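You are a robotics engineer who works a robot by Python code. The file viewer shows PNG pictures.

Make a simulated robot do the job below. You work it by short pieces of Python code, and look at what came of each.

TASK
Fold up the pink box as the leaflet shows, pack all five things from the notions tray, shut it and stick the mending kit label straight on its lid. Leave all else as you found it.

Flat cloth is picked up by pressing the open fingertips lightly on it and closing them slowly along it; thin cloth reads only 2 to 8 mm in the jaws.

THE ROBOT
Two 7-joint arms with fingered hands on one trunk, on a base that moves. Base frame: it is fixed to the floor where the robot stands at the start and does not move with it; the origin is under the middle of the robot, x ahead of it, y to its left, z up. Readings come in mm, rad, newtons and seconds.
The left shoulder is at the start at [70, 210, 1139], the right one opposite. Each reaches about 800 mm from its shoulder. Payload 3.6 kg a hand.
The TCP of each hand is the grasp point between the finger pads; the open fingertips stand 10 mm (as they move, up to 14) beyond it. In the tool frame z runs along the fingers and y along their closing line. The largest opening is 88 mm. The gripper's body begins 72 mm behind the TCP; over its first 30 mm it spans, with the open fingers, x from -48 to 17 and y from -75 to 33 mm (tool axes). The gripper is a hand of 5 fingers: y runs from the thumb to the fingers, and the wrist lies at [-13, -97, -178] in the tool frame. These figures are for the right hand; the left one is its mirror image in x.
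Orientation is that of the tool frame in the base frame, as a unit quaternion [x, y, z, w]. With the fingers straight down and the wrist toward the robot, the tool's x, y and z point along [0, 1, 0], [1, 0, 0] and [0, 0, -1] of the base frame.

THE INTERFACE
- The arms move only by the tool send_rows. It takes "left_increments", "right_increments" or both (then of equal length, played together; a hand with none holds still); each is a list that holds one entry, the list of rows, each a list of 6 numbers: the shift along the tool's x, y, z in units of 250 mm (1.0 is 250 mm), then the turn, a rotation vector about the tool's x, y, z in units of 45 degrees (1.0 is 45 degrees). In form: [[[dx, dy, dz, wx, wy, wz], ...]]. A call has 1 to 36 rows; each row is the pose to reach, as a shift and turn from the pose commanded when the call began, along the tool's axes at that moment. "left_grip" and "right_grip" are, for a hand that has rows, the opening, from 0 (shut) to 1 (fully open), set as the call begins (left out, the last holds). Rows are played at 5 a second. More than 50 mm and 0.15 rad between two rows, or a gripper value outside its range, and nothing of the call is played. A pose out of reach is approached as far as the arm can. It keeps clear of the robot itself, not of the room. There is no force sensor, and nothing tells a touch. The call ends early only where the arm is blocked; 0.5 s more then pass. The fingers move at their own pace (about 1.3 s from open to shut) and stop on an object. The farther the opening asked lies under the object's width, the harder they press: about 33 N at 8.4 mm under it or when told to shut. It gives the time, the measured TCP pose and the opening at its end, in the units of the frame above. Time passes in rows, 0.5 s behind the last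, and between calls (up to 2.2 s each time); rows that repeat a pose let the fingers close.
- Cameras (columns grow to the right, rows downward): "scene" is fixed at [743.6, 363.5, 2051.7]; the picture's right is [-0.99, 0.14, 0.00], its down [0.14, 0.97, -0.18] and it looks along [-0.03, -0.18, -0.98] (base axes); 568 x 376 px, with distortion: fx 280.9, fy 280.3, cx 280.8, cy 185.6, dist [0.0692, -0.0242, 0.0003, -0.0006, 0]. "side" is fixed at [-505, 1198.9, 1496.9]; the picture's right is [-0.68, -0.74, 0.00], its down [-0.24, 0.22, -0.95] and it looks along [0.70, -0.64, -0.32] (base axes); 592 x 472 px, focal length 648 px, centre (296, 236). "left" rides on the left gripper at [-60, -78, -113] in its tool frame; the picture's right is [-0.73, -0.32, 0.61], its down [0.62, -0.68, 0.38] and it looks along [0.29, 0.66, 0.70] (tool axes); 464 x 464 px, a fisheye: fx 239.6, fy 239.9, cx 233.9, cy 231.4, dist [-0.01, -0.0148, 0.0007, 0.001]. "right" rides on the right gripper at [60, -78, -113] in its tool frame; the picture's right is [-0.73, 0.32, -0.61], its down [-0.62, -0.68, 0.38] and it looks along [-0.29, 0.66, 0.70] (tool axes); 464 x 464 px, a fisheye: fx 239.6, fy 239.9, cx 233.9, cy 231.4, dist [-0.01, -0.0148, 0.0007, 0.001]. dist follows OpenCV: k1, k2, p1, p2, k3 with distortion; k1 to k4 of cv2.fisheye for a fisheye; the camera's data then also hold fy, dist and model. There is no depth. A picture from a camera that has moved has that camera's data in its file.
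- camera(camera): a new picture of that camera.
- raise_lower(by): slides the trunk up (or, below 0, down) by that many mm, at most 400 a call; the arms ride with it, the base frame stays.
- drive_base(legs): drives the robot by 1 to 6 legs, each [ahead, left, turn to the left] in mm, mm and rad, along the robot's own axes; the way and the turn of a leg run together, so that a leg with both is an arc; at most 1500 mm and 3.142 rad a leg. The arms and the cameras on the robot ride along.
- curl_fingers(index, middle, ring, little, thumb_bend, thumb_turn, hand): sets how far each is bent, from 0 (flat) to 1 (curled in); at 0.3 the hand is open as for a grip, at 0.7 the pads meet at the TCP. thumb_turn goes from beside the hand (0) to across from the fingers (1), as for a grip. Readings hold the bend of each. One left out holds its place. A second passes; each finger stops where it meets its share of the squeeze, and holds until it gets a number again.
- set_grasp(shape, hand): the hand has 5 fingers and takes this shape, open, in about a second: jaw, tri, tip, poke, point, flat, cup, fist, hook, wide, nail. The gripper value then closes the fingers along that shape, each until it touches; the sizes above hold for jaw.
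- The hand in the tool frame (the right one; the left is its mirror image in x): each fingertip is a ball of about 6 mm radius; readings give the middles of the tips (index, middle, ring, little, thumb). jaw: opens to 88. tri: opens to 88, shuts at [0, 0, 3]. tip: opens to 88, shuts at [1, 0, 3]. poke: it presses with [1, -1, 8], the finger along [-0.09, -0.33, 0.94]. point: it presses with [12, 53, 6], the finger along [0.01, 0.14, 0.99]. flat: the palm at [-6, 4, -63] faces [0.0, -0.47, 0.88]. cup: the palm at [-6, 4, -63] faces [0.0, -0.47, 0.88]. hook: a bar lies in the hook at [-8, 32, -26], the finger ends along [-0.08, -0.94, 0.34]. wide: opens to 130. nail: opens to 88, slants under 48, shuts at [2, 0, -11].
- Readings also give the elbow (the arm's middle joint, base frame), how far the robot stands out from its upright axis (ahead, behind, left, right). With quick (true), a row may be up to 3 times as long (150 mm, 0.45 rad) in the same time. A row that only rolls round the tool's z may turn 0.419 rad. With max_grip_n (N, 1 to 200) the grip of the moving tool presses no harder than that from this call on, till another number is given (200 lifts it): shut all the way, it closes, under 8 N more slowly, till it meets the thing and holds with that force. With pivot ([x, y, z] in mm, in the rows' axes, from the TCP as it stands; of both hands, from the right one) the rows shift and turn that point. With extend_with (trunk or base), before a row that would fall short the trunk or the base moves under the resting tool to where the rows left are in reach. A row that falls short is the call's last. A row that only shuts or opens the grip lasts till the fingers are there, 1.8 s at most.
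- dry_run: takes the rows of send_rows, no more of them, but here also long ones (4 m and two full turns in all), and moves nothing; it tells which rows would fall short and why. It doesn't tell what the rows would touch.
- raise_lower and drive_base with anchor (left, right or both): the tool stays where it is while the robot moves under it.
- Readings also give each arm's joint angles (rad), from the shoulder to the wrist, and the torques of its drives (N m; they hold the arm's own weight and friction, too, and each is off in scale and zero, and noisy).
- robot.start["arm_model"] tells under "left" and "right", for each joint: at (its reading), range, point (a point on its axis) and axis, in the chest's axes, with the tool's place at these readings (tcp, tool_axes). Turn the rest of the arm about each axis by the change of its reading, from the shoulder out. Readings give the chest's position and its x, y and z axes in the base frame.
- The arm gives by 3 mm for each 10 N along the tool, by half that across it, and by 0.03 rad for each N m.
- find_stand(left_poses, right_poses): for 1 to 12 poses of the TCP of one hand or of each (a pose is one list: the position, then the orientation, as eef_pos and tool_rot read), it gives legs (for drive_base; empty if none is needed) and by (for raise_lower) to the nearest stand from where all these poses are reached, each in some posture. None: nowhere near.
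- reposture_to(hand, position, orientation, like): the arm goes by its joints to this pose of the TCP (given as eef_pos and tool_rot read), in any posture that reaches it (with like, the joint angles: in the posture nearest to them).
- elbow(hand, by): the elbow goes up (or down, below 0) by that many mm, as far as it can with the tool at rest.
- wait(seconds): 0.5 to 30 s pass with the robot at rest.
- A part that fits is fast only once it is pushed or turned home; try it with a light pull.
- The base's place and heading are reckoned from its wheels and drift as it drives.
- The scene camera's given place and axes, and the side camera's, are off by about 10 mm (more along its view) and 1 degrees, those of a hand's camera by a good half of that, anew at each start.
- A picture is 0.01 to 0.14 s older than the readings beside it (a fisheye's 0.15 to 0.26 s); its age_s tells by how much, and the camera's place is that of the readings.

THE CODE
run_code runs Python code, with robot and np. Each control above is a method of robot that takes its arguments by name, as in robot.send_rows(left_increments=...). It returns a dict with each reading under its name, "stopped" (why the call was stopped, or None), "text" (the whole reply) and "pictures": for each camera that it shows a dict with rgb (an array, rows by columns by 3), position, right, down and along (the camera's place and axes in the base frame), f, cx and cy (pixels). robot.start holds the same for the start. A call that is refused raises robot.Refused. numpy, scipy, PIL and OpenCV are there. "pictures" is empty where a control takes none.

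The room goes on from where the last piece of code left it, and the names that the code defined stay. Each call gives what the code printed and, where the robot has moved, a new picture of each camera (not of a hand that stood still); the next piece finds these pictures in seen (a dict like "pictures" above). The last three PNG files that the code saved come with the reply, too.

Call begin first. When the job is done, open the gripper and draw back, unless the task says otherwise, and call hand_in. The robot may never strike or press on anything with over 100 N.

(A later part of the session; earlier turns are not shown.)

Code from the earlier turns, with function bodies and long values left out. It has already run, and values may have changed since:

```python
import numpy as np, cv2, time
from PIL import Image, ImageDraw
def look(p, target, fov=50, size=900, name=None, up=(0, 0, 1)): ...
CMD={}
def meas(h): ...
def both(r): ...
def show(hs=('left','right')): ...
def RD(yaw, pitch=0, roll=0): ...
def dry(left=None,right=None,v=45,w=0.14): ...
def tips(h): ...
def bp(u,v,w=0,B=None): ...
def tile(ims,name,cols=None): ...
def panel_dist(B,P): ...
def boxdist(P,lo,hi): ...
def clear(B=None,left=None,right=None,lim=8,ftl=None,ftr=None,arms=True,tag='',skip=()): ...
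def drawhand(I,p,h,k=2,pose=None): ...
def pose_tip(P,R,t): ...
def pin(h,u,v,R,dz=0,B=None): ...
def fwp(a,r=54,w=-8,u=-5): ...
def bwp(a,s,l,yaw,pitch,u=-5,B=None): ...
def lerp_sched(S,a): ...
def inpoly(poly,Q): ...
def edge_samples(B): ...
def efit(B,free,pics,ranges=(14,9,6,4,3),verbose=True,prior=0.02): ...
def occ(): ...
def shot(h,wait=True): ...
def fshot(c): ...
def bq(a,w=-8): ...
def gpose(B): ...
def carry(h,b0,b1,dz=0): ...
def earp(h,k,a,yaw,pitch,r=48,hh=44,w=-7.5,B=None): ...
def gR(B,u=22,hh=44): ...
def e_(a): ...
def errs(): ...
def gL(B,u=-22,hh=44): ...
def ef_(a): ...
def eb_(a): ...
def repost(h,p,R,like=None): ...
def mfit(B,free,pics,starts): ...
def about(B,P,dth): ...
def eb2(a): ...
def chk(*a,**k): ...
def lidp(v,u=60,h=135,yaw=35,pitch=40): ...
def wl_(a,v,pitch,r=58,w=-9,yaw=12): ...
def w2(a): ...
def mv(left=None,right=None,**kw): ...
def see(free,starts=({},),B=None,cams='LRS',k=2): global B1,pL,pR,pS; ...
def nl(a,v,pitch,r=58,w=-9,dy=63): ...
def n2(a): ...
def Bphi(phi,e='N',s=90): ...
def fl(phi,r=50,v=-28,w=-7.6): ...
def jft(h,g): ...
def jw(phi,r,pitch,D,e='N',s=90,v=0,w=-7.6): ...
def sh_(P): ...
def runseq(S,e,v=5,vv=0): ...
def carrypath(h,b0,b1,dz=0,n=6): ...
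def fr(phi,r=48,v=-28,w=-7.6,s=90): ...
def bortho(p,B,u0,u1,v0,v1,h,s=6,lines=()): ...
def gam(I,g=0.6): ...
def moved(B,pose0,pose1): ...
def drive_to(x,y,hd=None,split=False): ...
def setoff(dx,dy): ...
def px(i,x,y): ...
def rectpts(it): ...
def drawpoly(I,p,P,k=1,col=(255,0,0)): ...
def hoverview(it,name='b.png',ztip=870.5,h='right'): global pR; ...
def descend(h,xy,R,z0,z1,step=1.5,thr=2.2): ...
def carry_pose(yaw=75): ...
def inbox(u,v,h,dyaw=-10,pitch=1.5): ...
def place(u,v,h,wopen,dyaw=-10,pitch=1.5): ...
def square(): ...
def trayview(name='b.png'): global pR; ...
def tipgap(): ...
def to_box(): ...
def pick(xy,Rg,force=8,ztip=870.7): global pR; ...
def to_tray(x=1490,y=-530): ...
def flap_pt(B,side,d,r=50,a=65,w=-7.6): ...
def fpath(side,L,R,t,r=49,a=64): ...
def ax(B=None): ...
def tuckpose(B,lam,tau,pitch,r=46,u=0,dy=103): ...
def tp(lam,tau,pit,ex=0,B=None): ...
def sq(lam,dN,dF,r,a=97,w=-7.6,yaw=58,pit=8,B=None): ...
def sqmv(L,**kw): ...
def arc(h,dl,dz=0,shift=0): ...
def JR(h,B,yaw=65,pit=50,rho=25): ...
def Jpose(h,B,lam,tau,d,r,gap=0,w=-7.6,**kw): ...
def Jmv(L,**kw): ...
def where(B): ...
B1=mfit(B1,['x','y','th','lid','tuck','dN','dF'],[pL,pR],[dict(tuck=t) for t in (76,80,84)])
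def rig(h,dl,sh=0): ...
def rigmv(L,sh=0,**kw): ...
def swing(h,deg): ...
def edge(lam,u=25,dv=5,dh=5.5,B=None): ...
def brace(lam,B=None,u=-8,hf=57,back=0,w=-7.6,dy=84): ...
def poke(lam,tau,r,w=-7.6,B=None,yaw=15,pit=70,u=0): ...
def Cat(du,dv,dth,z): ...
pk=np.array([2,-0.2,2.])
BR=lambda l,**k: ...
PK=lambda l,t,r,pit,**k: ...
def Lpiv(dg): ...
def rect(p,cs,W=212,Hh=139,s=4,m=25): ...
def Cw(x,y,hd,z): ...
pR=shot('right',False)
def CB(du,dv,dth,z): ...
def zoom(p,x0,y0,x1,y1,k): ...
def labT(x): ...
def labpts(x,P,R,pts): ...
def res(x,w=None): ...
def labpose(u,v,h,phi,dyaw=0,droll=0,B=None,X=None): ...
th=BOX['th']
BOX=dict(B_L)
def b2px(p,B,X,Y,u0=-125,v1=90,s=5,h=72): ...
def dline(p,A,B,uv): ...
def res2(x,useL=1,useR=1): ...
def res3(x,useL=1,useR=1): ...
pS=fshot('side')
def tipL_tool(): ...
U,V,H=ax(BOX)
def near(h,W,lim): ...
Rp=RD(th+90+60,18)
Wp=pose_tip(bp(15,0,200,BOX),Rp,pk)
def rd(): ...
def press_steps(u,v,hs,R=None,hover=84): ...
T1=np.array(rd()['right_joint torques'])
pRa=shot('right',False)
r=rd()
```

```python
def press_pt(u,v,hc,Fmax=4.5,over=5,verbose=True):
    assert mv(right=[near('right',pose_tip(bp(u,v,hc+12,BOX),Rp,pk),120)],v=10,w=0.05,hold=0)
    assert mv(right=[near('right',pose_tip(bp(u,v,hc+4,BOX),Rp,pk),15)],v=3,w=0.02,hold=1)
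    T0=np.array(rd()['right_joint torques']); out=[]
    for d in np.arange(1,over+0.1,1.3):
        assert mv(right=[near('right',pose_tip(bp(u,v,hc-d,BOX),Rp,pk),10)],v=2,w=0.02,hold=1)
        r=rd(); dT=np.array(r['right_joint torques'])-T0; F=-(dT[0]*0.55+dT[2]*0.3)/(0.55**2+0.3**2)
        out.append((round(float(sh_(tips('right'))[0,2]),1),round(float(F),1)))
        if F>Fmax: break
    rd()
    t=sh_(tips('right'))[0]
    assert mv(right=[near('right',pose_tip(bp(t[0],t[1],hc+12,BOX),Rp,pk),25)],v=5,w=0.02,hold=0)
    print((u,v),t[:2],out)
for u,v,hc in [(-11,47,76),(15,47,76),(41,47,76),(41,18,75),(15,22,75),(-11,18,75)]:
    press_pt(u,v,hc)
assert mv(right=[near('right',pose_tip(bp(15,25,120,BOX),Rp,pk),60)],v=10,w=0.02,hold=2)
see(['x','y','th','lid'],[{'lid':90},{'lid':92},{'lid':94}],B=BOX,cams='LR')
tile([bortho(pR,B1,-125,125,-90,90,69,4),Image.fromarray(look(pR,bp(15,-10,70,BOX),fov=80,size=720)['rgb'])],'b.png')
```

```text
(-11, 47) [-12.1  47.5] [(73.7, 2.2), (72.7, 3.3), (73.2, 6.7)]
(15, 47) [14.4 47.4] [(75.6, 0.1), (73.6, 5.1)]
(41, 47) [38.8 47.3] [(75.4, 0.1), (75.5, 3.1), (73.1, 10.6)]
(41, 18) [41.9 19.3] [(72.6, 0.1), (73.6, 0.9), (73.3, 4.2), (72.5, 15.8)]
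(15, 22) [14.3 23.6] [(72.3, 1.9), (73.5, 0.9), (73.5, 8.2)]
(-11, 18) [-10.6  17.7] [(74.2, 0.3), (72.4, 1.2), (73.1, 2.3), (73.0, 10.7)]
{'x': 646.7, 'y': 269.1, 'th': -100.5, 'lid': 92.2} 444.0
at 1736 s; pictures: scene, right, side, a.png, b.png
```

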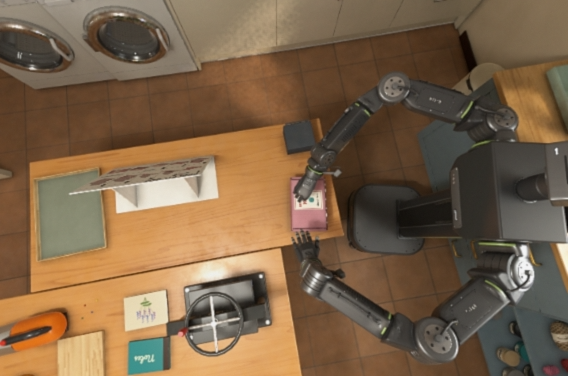

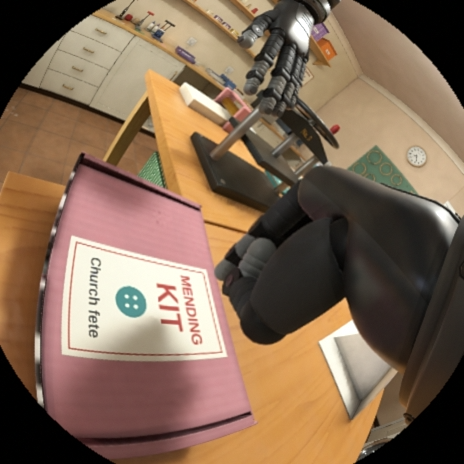

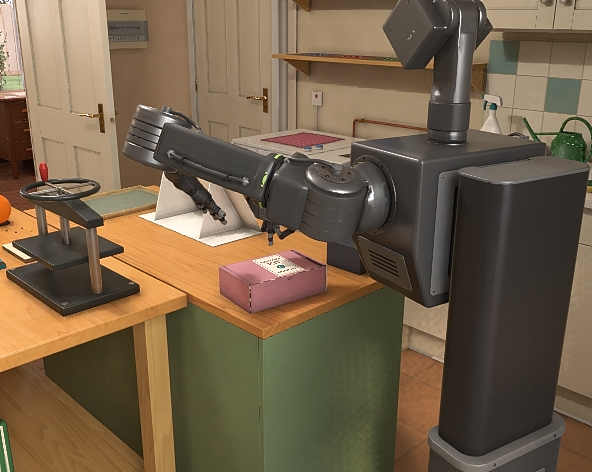

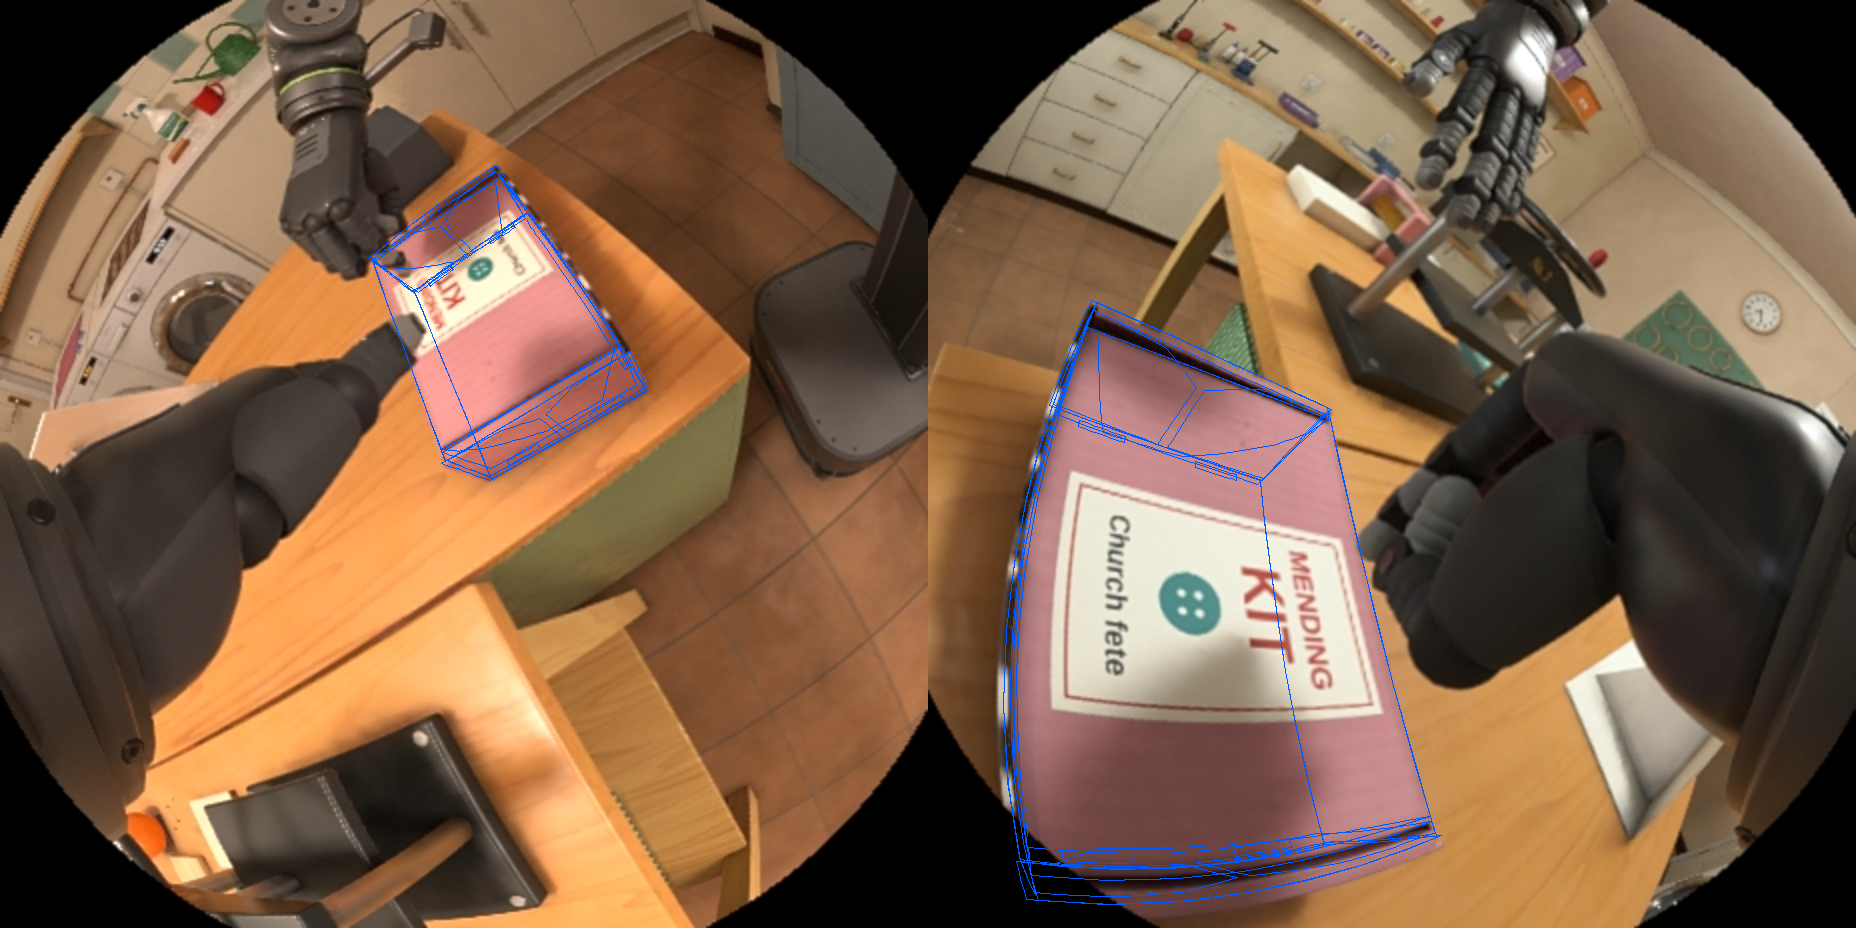

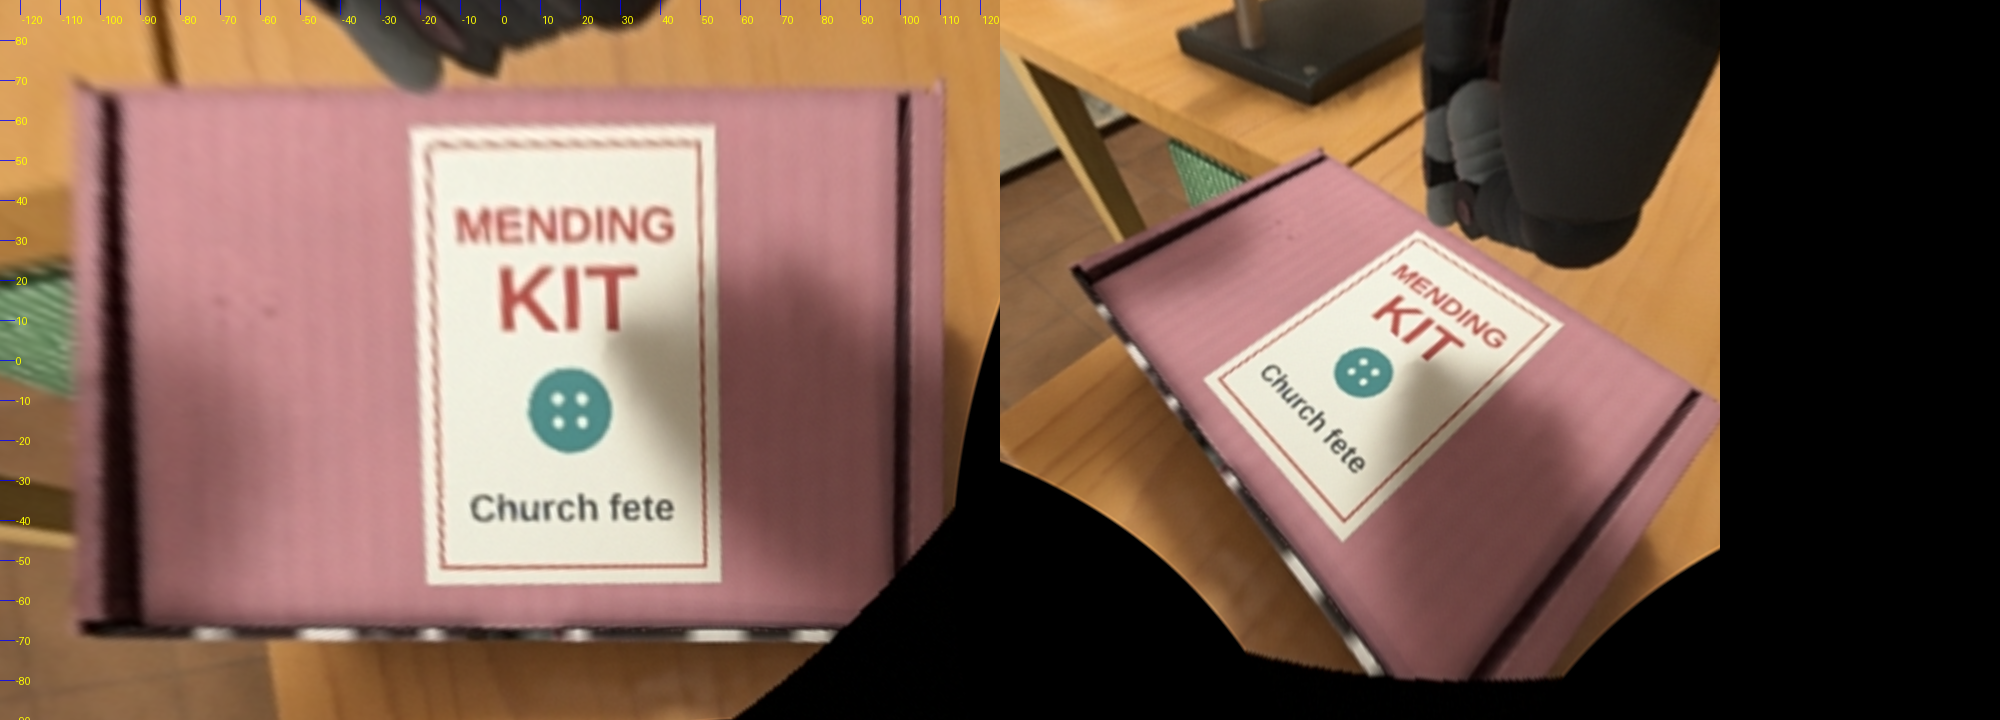

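```python
def press_pt(u,v,hc,Fmax=3.5,over=4.5):
    assert mv(right=[near('right',pose_tip(bp(u,v,hc+12,BOX),Rp,pk),120)],v=10,w=0.05,hold=0)
    assert mv(right=[near('right',pose_tip(bp(u,v,hc+4,BOX),Rp,pk),15)],v=3,w=0.02,hold=1)
    T0=np.array(rd()['right_joint torques']); out=[]
    for d in np.arange(0.5,over+0.1,0.8):
        assert mv(right=[near('right',pose_tip(bp(u,v,hc-d,BOX),Rp,pk),10)],v=2,w=0.02,hold=1)
        r=rd(); dT=np.array(r['right_joint torques'])-T0; F=-(dT[0]*0.55+dT[2]*0.3)/(0.55**2+0.3**2)
        out.append((round(float(sh_(tips('right'))[0,2]),1),round(float(F),1)))
        if F>Fmax: break
    rd()
    t=sh_(tips('right'))[0]
    assert mv(right=[near('right',pose_tip(bp(t[0],t[1],hc+12,BOX),Rp,pk),25)],v=5,w=0.02,hold=0)
    print((u,v),t[:2],out)
for u,v,hc in [(-11,-13,72.5),(15,-13,72.5),(41,-13,72.5),(41,-44,71.3),(15,-44,71.3),(-11,-44,71.3)]:
    press_pt(u,v,hc)
assert mv(right=[near('right',pose_tip(bp(15,25,130,BOX),Rp,pk),100)],v=10,w=0.02,hold=2)
see(['x','y','th','lid'],[{'lid':90},{'lid':92},{'lid':94}],B=BOX,cams='LR')
tile([bortho(pR,B1,-125,125,-90,90,68,4),Image.fromarray(look(pR,bp(15,-10,70,BOX),fov=80,size=720)['rgb'])],'b.png')
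zoom(pS,215,225,335,320,8).save('c.png')
```

```text
(-11, -13) [-13.2 -12. ] [(71.7, 1.1), (71.7, 3.9)]
(15, -13) [ 15.1 -10.7] [(73.5, 0.4), (70.9, 3.0), (71.8, 8.8)]
(41, -13) [ 41.  -11.6] [(71.4, 1.2), (71.8, 2.4), (70.7, 9.0)]
(41, -44) [ 39.1 -43.7] [(71.3, 2.9), (71.0, 5.1)]
(15, -44) [ 15.3 -42.8] [(70.2, 1.0), (69.8, 1.5), (71.4, 2.7), (71.2, 10.1)]
(-11, -44) [-13.1 -43.8] [(70.9, -1.2), (70.7, 3.3), (70.2, 7.1)]
{'x': 645.8, 'y': 269.3, 'th': -100.9, 'lid': 92.6} 451.0
at 1791 s; pictures: scene, right, side, a.png, b.png, c.png
```

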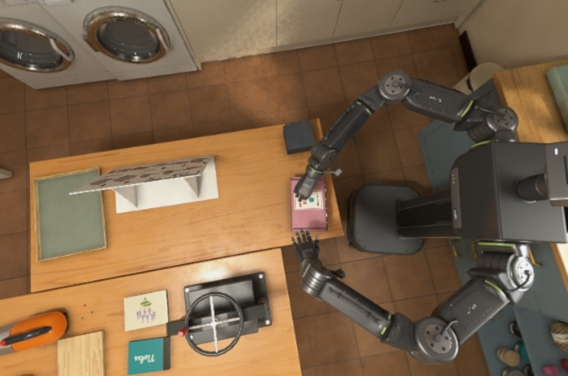

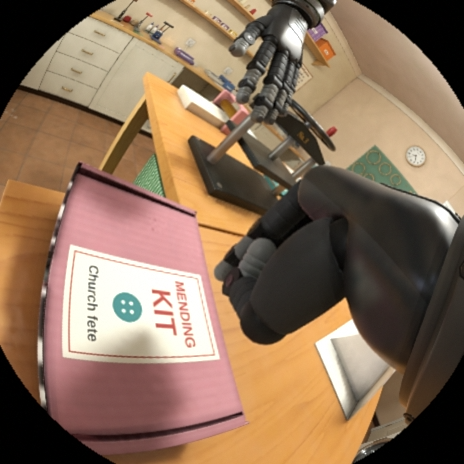

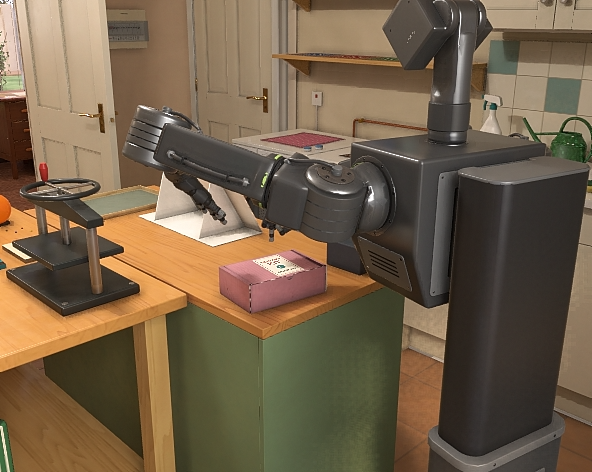

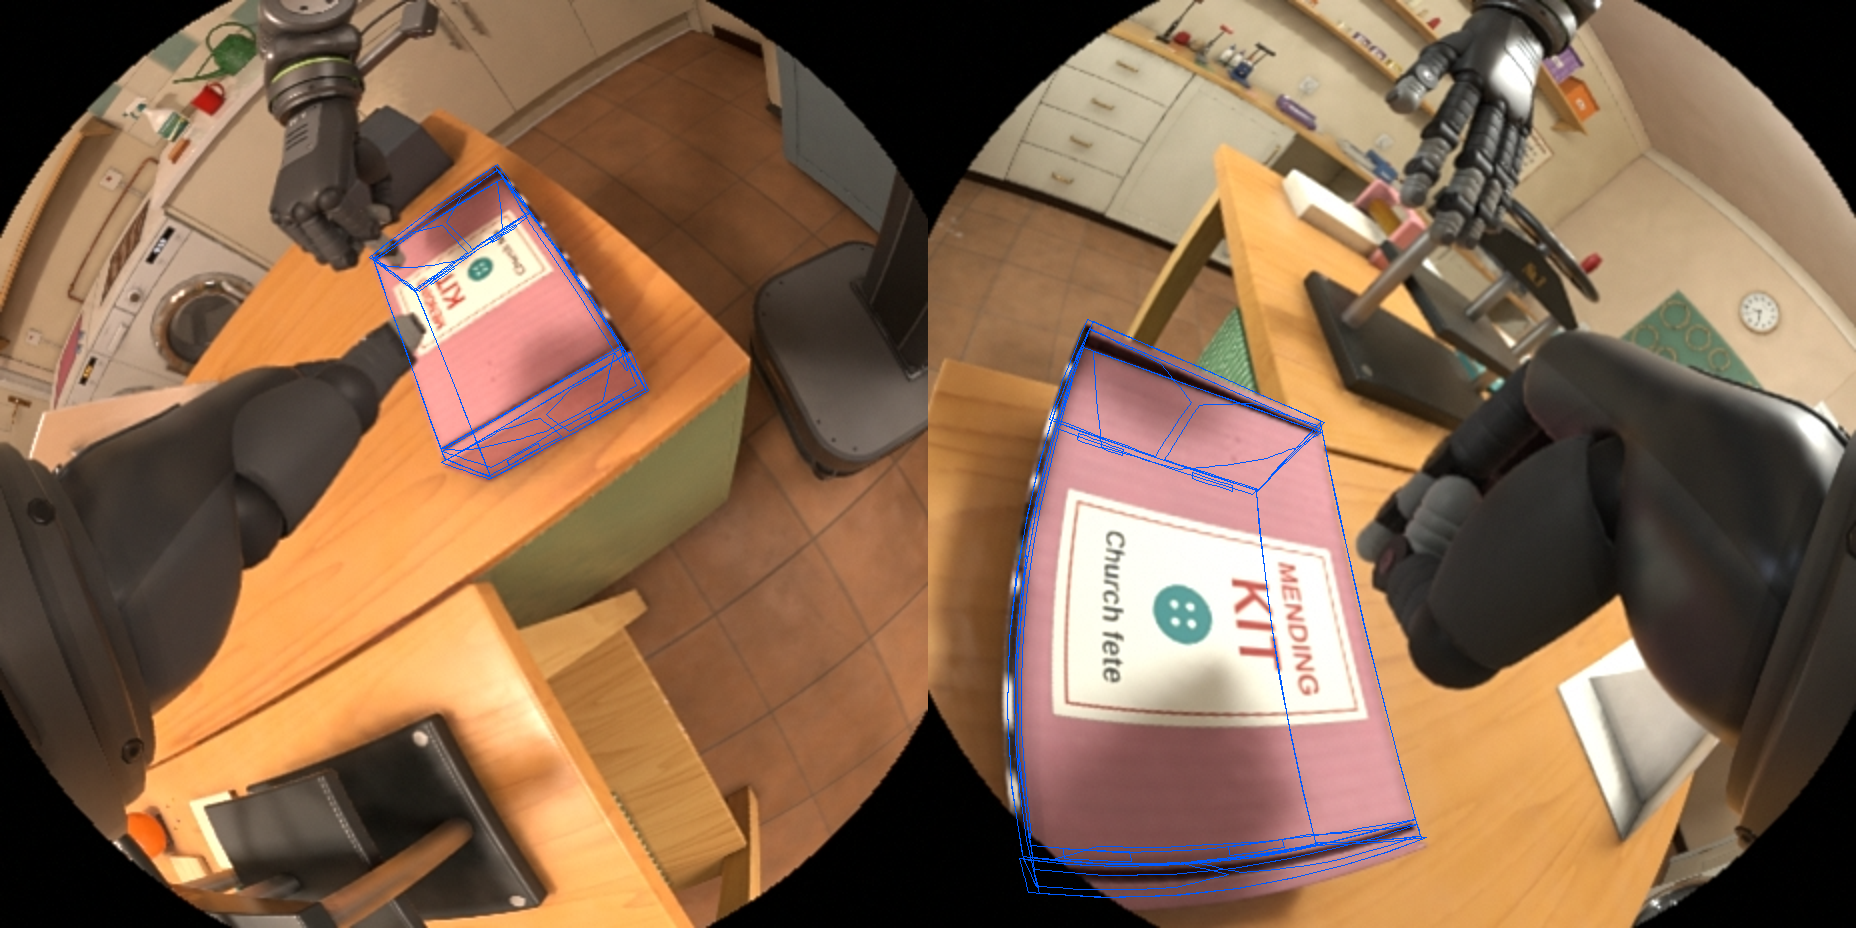

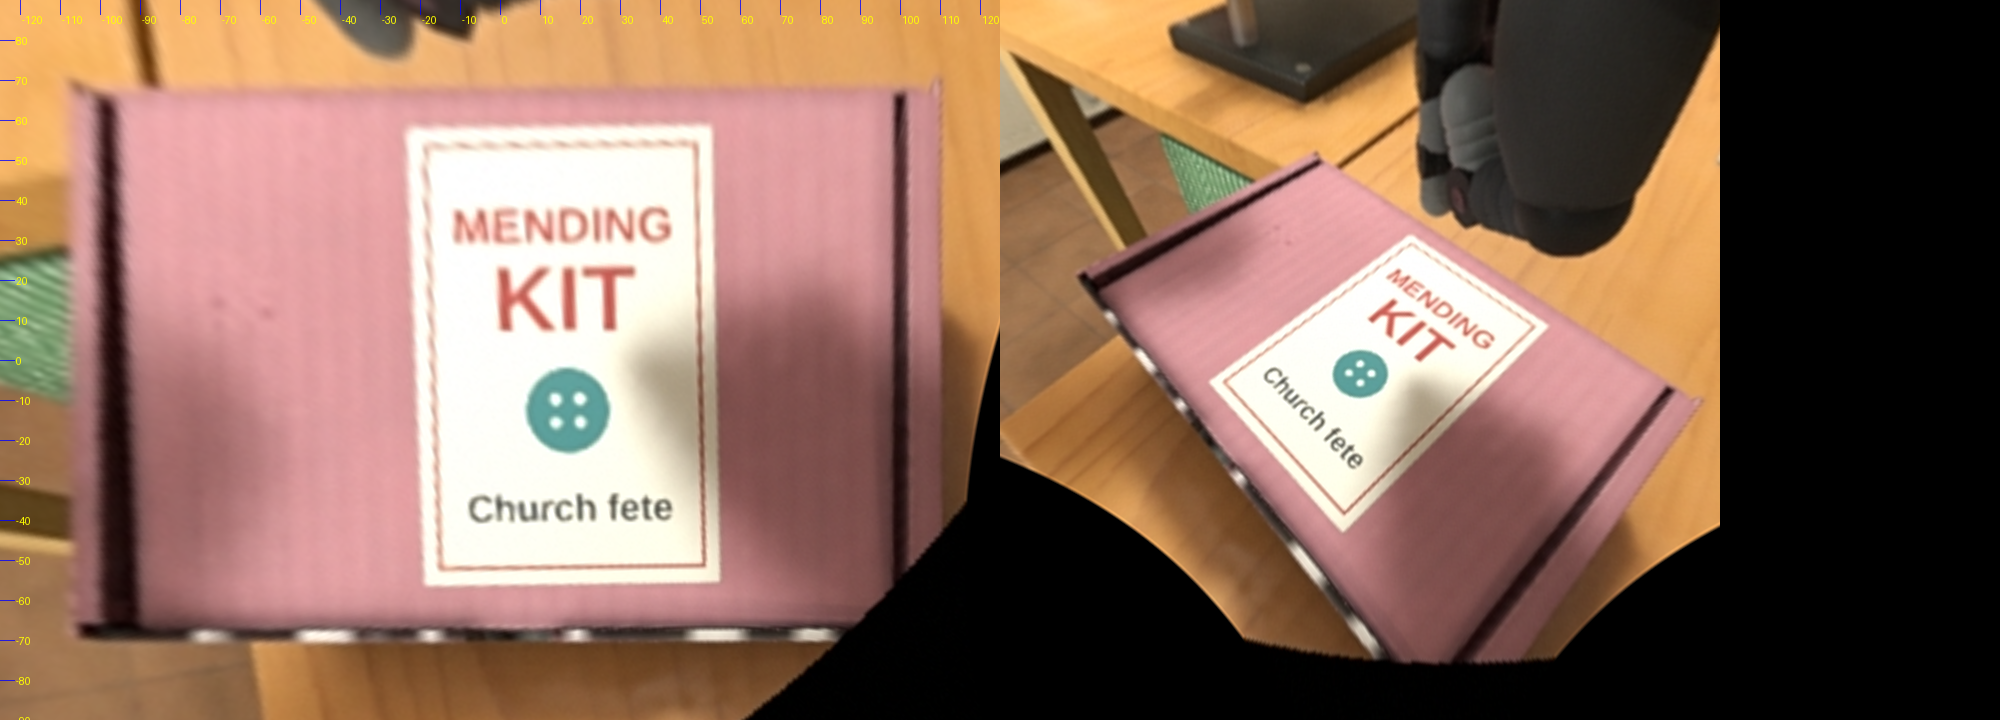

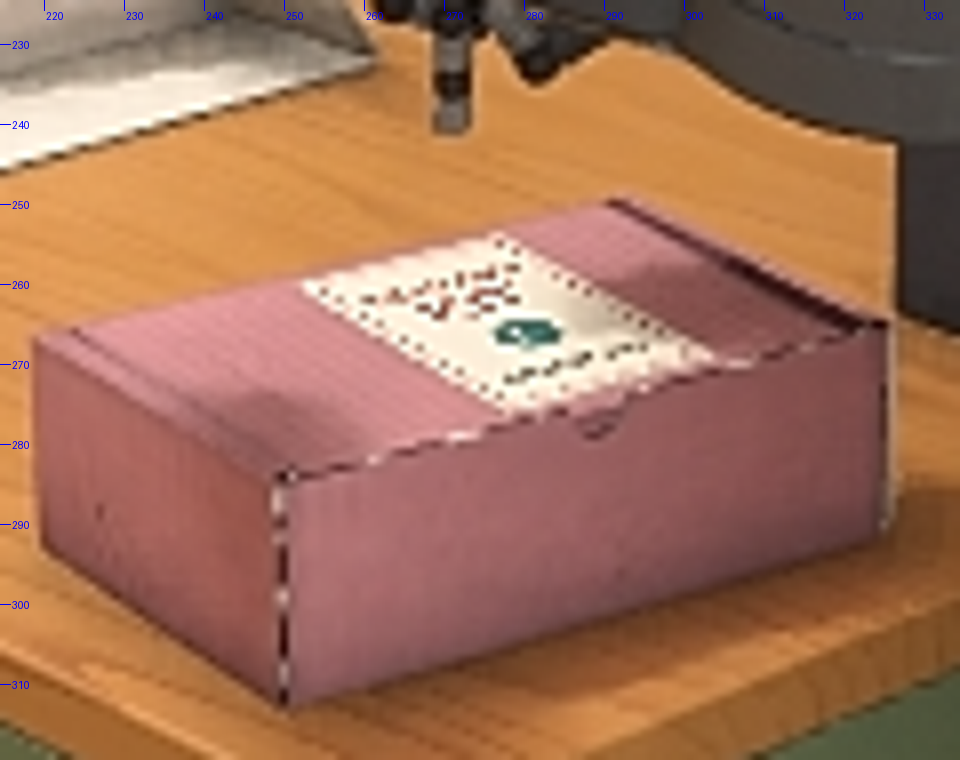

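```python
pRb=pR; Bb=dict(B1)
u,v,hc=12,2,73
assert mv(right=[near('right',pose_tip(bp(u,v,hc+12,BOX),Rp,pk),120)],v=10,w=0.05,hold=0)
assert mv(right=[near('right',pose_tip(bp(u,v,hc+4,BOX),Rp,pk),15)],v=3,w=0.02,hold=1)
T0=np.array(rd()['right_joint torques'])
def Fz():
    r=rd(); dT=np.array(r['right_joint torques'])-T0; return -(dT[0]*0.55+dT[2]*0.3)/(0.55**2+0.3**2)
for d in np.arange(0,4,0.5):
    assert mv(right=[near('right',pose_tip(bp(u,v,hc-d,BOX),Rp,pk),10)],v=2,w=0.02,hold=1)
    F=Fz(); print(d,sh_(tips('right'))[0],round(F,1))
    if F>1.5: break
p1=shot('right',False); pl1=shot('left',False)
P,R=CMD['right']
assert mv(right=[near('right',(P+U*7,R),10)],v=1,w=0.02,hold=1)
F=Fz(); print(sh_(tips('right'))[0],round(F,1))
p2=shot('right',False); pl2=shot('left',False)
P,R=CMD['right']
assert mv(right=[near('right',(P+H*12,R),15)],v=4,w=0.02,hold=0)
assert mv(right=[near('right',pose_tip(bp(15,25,130,BOX),Rp,pk),100)],v=10,w=0.02,hold=2)
see(['x','y','th','lid'],[{'lid':92},{'lid':92,'y':265},{'lid':92,'y':262}],B=BOX,cams='LR')
tile([bortho(pRb,BOX,-125,125,-90,90,68,4),bortho(pR,BOX,-125,125,-90,90,68,4),bortho(p1,BOX,-125,125,-90,90,68,4),bortho(p2,BOX,-125,125,-90,90,68,4)],'b.png',cols=2)
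```

```text
0.0 [11.5  1.5 72. ] 1.7
[21.2  0.6 72.5] 2.4
{'x': 646.1, 'y': 270.1, 'th': -100.7, 'lid': 90.7} 458.0
at 1802 s; pictures: scene, side, a.png, b.png
```

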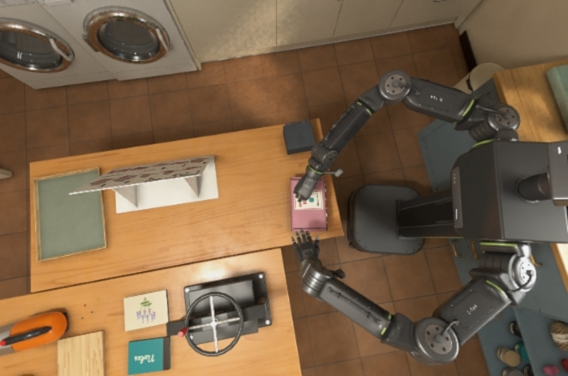

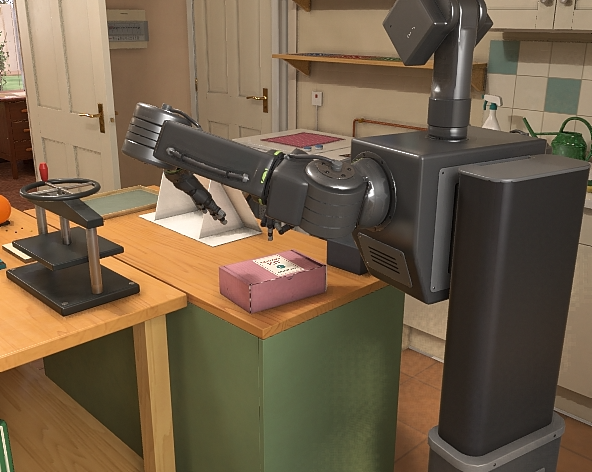

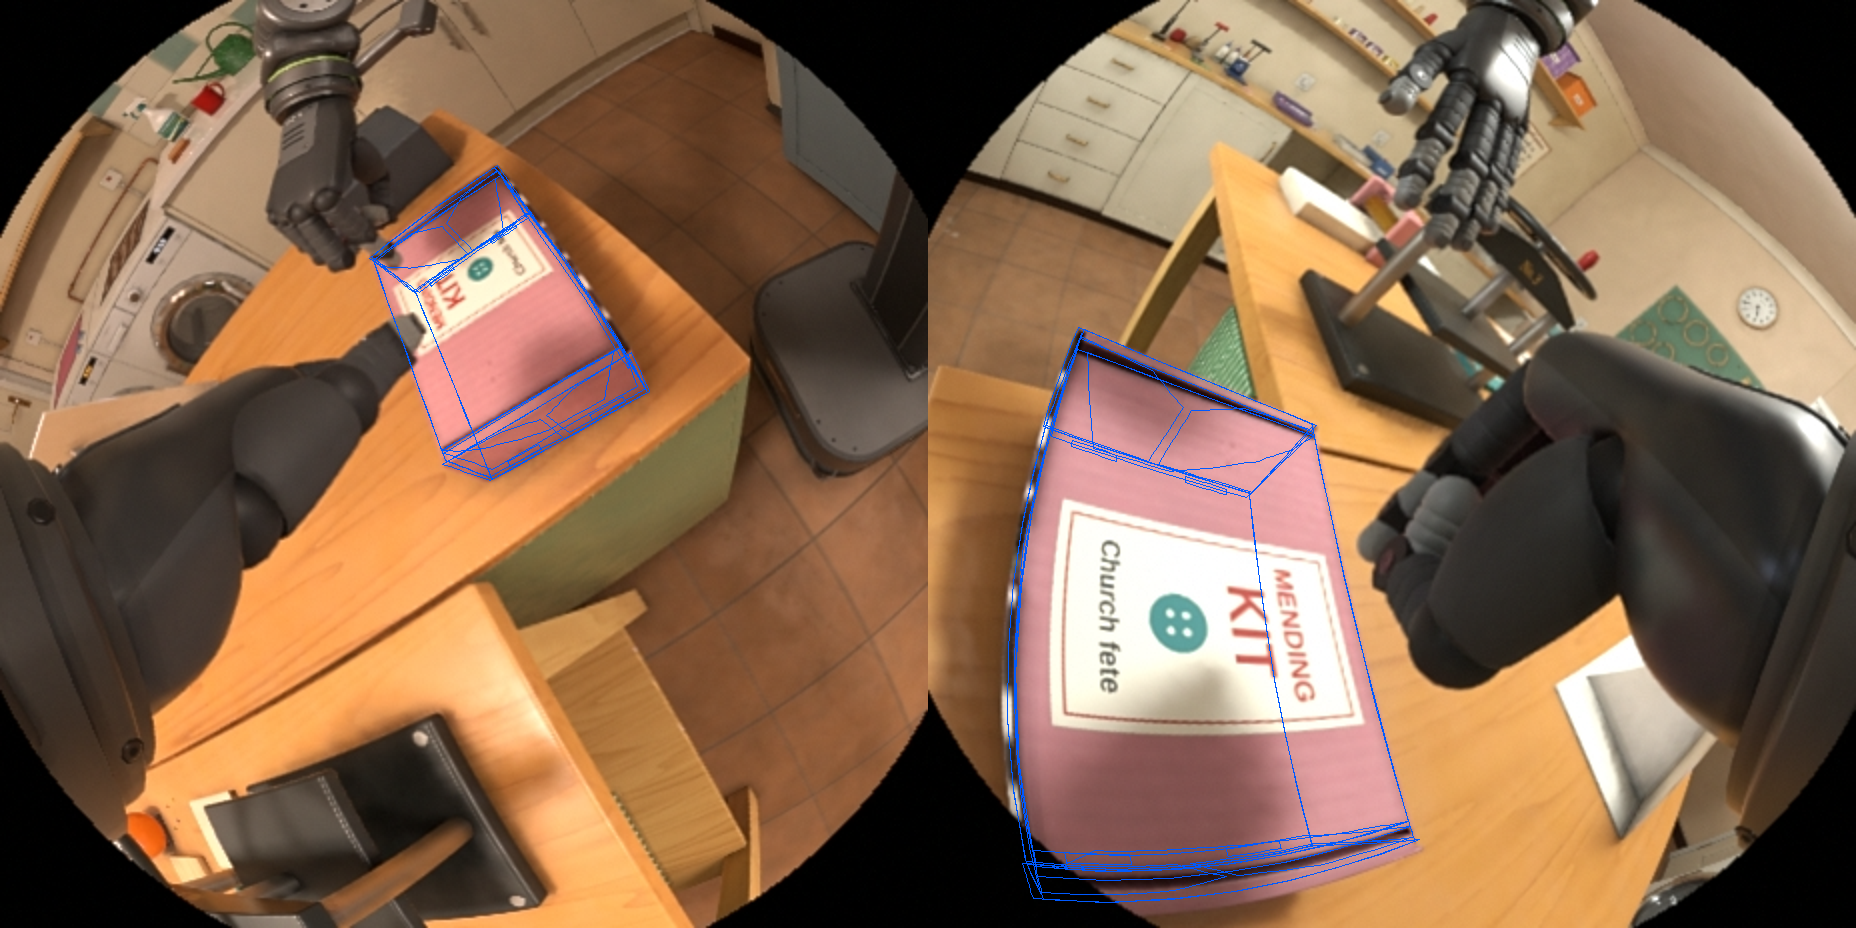

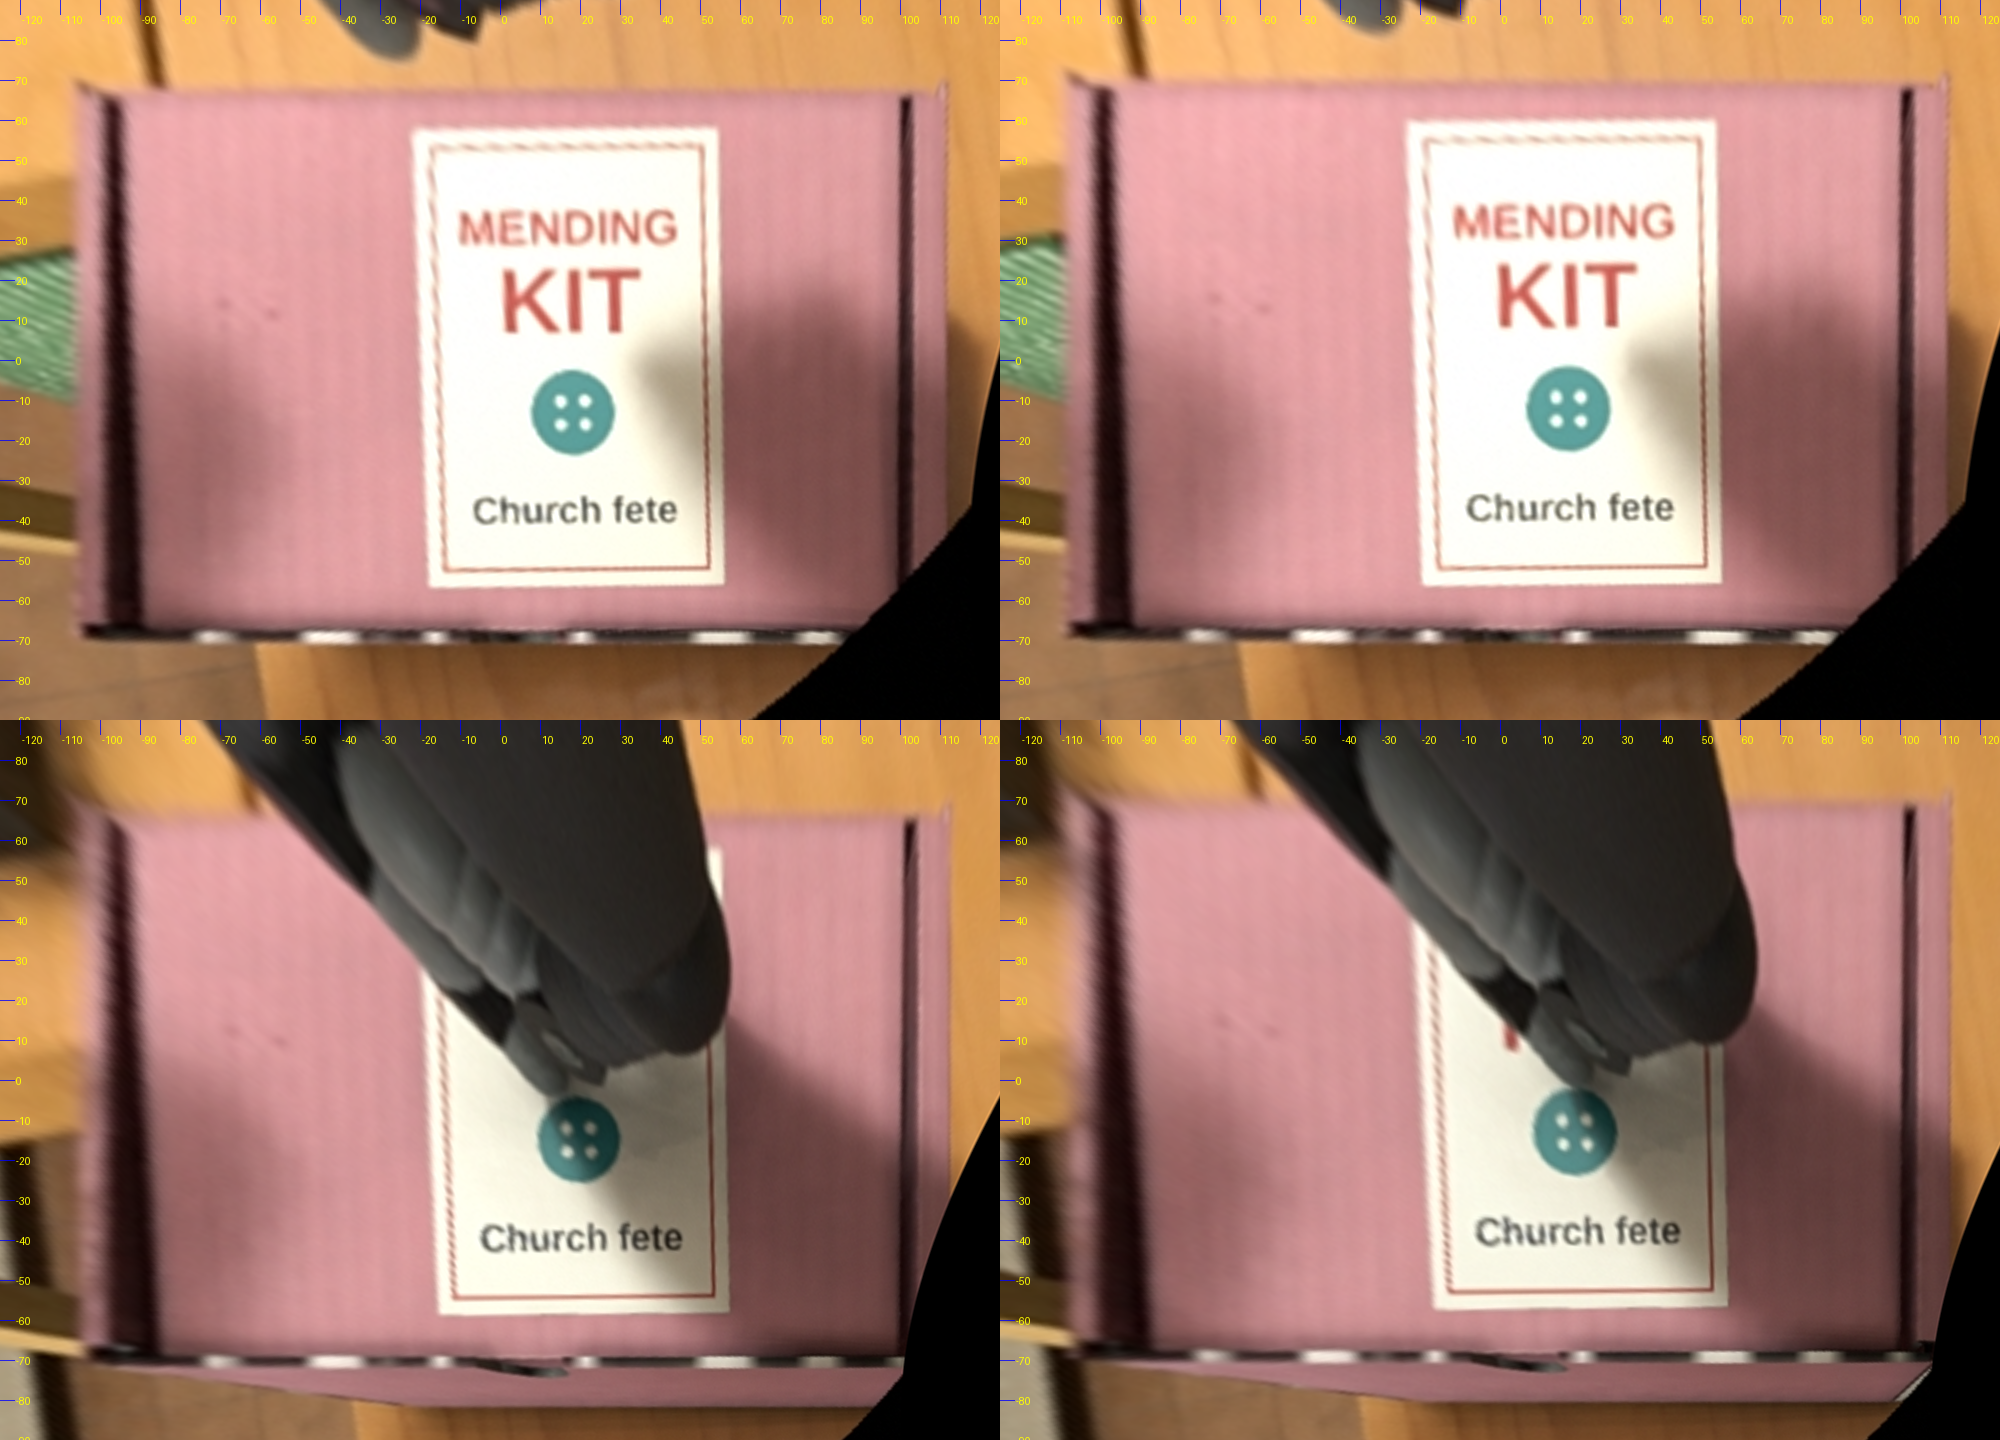

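```python
u,v,hc=10,2,73
assert mv(right=[near('right',pose_tip(bp(u,v,hc+12,BOX),Rp,pk),120)],v=10,w=0.05,hold=0)
assert mv(right=[near('right',pose_tip(bp(u,v,hc+4,BOX),Rp,pk),15)],v=3,w=0.02,hold=1)
T0=np.array(rd()['right_joint torques'])
for d in np.arange(0,4,0.5):
    Wt=pose_tip(bp(u,v,hc-d,BOX),Rp,pk)
    assert mv(right=[near('right',Wt,10)],v=2,w=0.02,hold=1)
    F=Fz(); print(d,sh_(tips('right'))[0],round(F,1))
    if F>3.2: break
p1=shot('right',False); pl1=shot('left',False)
assert mv(right=[near('right',(Wt[0]+U*7,Wt[1]),12)],v=1,w=0.02,hold=1)
r=rd(); print(sh_(tips('right'))[0],np.round(np.array(r['right_joint torques'])-T0,2))
p2=shot('right',False); pl2=shot('left',False)
P,R=CMD['right']
assert mv(right=[near('right',(P+H*12,R),15)],v=4,w=0.02,hold=0)
assert mv(right=[near('right',pose_tip(bp(15,25,130,BOX),Rp,pk),100)],v=10,w=0.02,hold=2)
see(['x','y','th','lid'],[{'lid':92},{'lid':92,'y':265},{'lid':92,'y':262}],B=BOX,cams='LR')
tile([bortho(pRb,BOX,-125,125,-90,90,68,4),bortho(pR,BOX,-125,125,-90,90,68,4),bortho(p1,BOX,-125,125,-90,90,68,4),bortho(p2,BOX,-125,125,-90,90,68,4)],'b.png',cols=2)
```

```text
0.0 [10.4  2.3 72.6] -1.4
0.5 [11.1  2.2 72. ] 0.4
1.0 [11.6  0.2 72.7] 1.2
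1.5 [11.4  2.  72.6] 3.9
[10.5  4.6 71.9] [-2.   1.9 -1.9 -1.3 -0.3 -0.5 -0.2]
{'x': 646.1, 'y': 269.8, 'th': -100.7, 'lid': 91.2} 442.0
at 1816 s; pictures: scene, right, side, a.png, b.png
```

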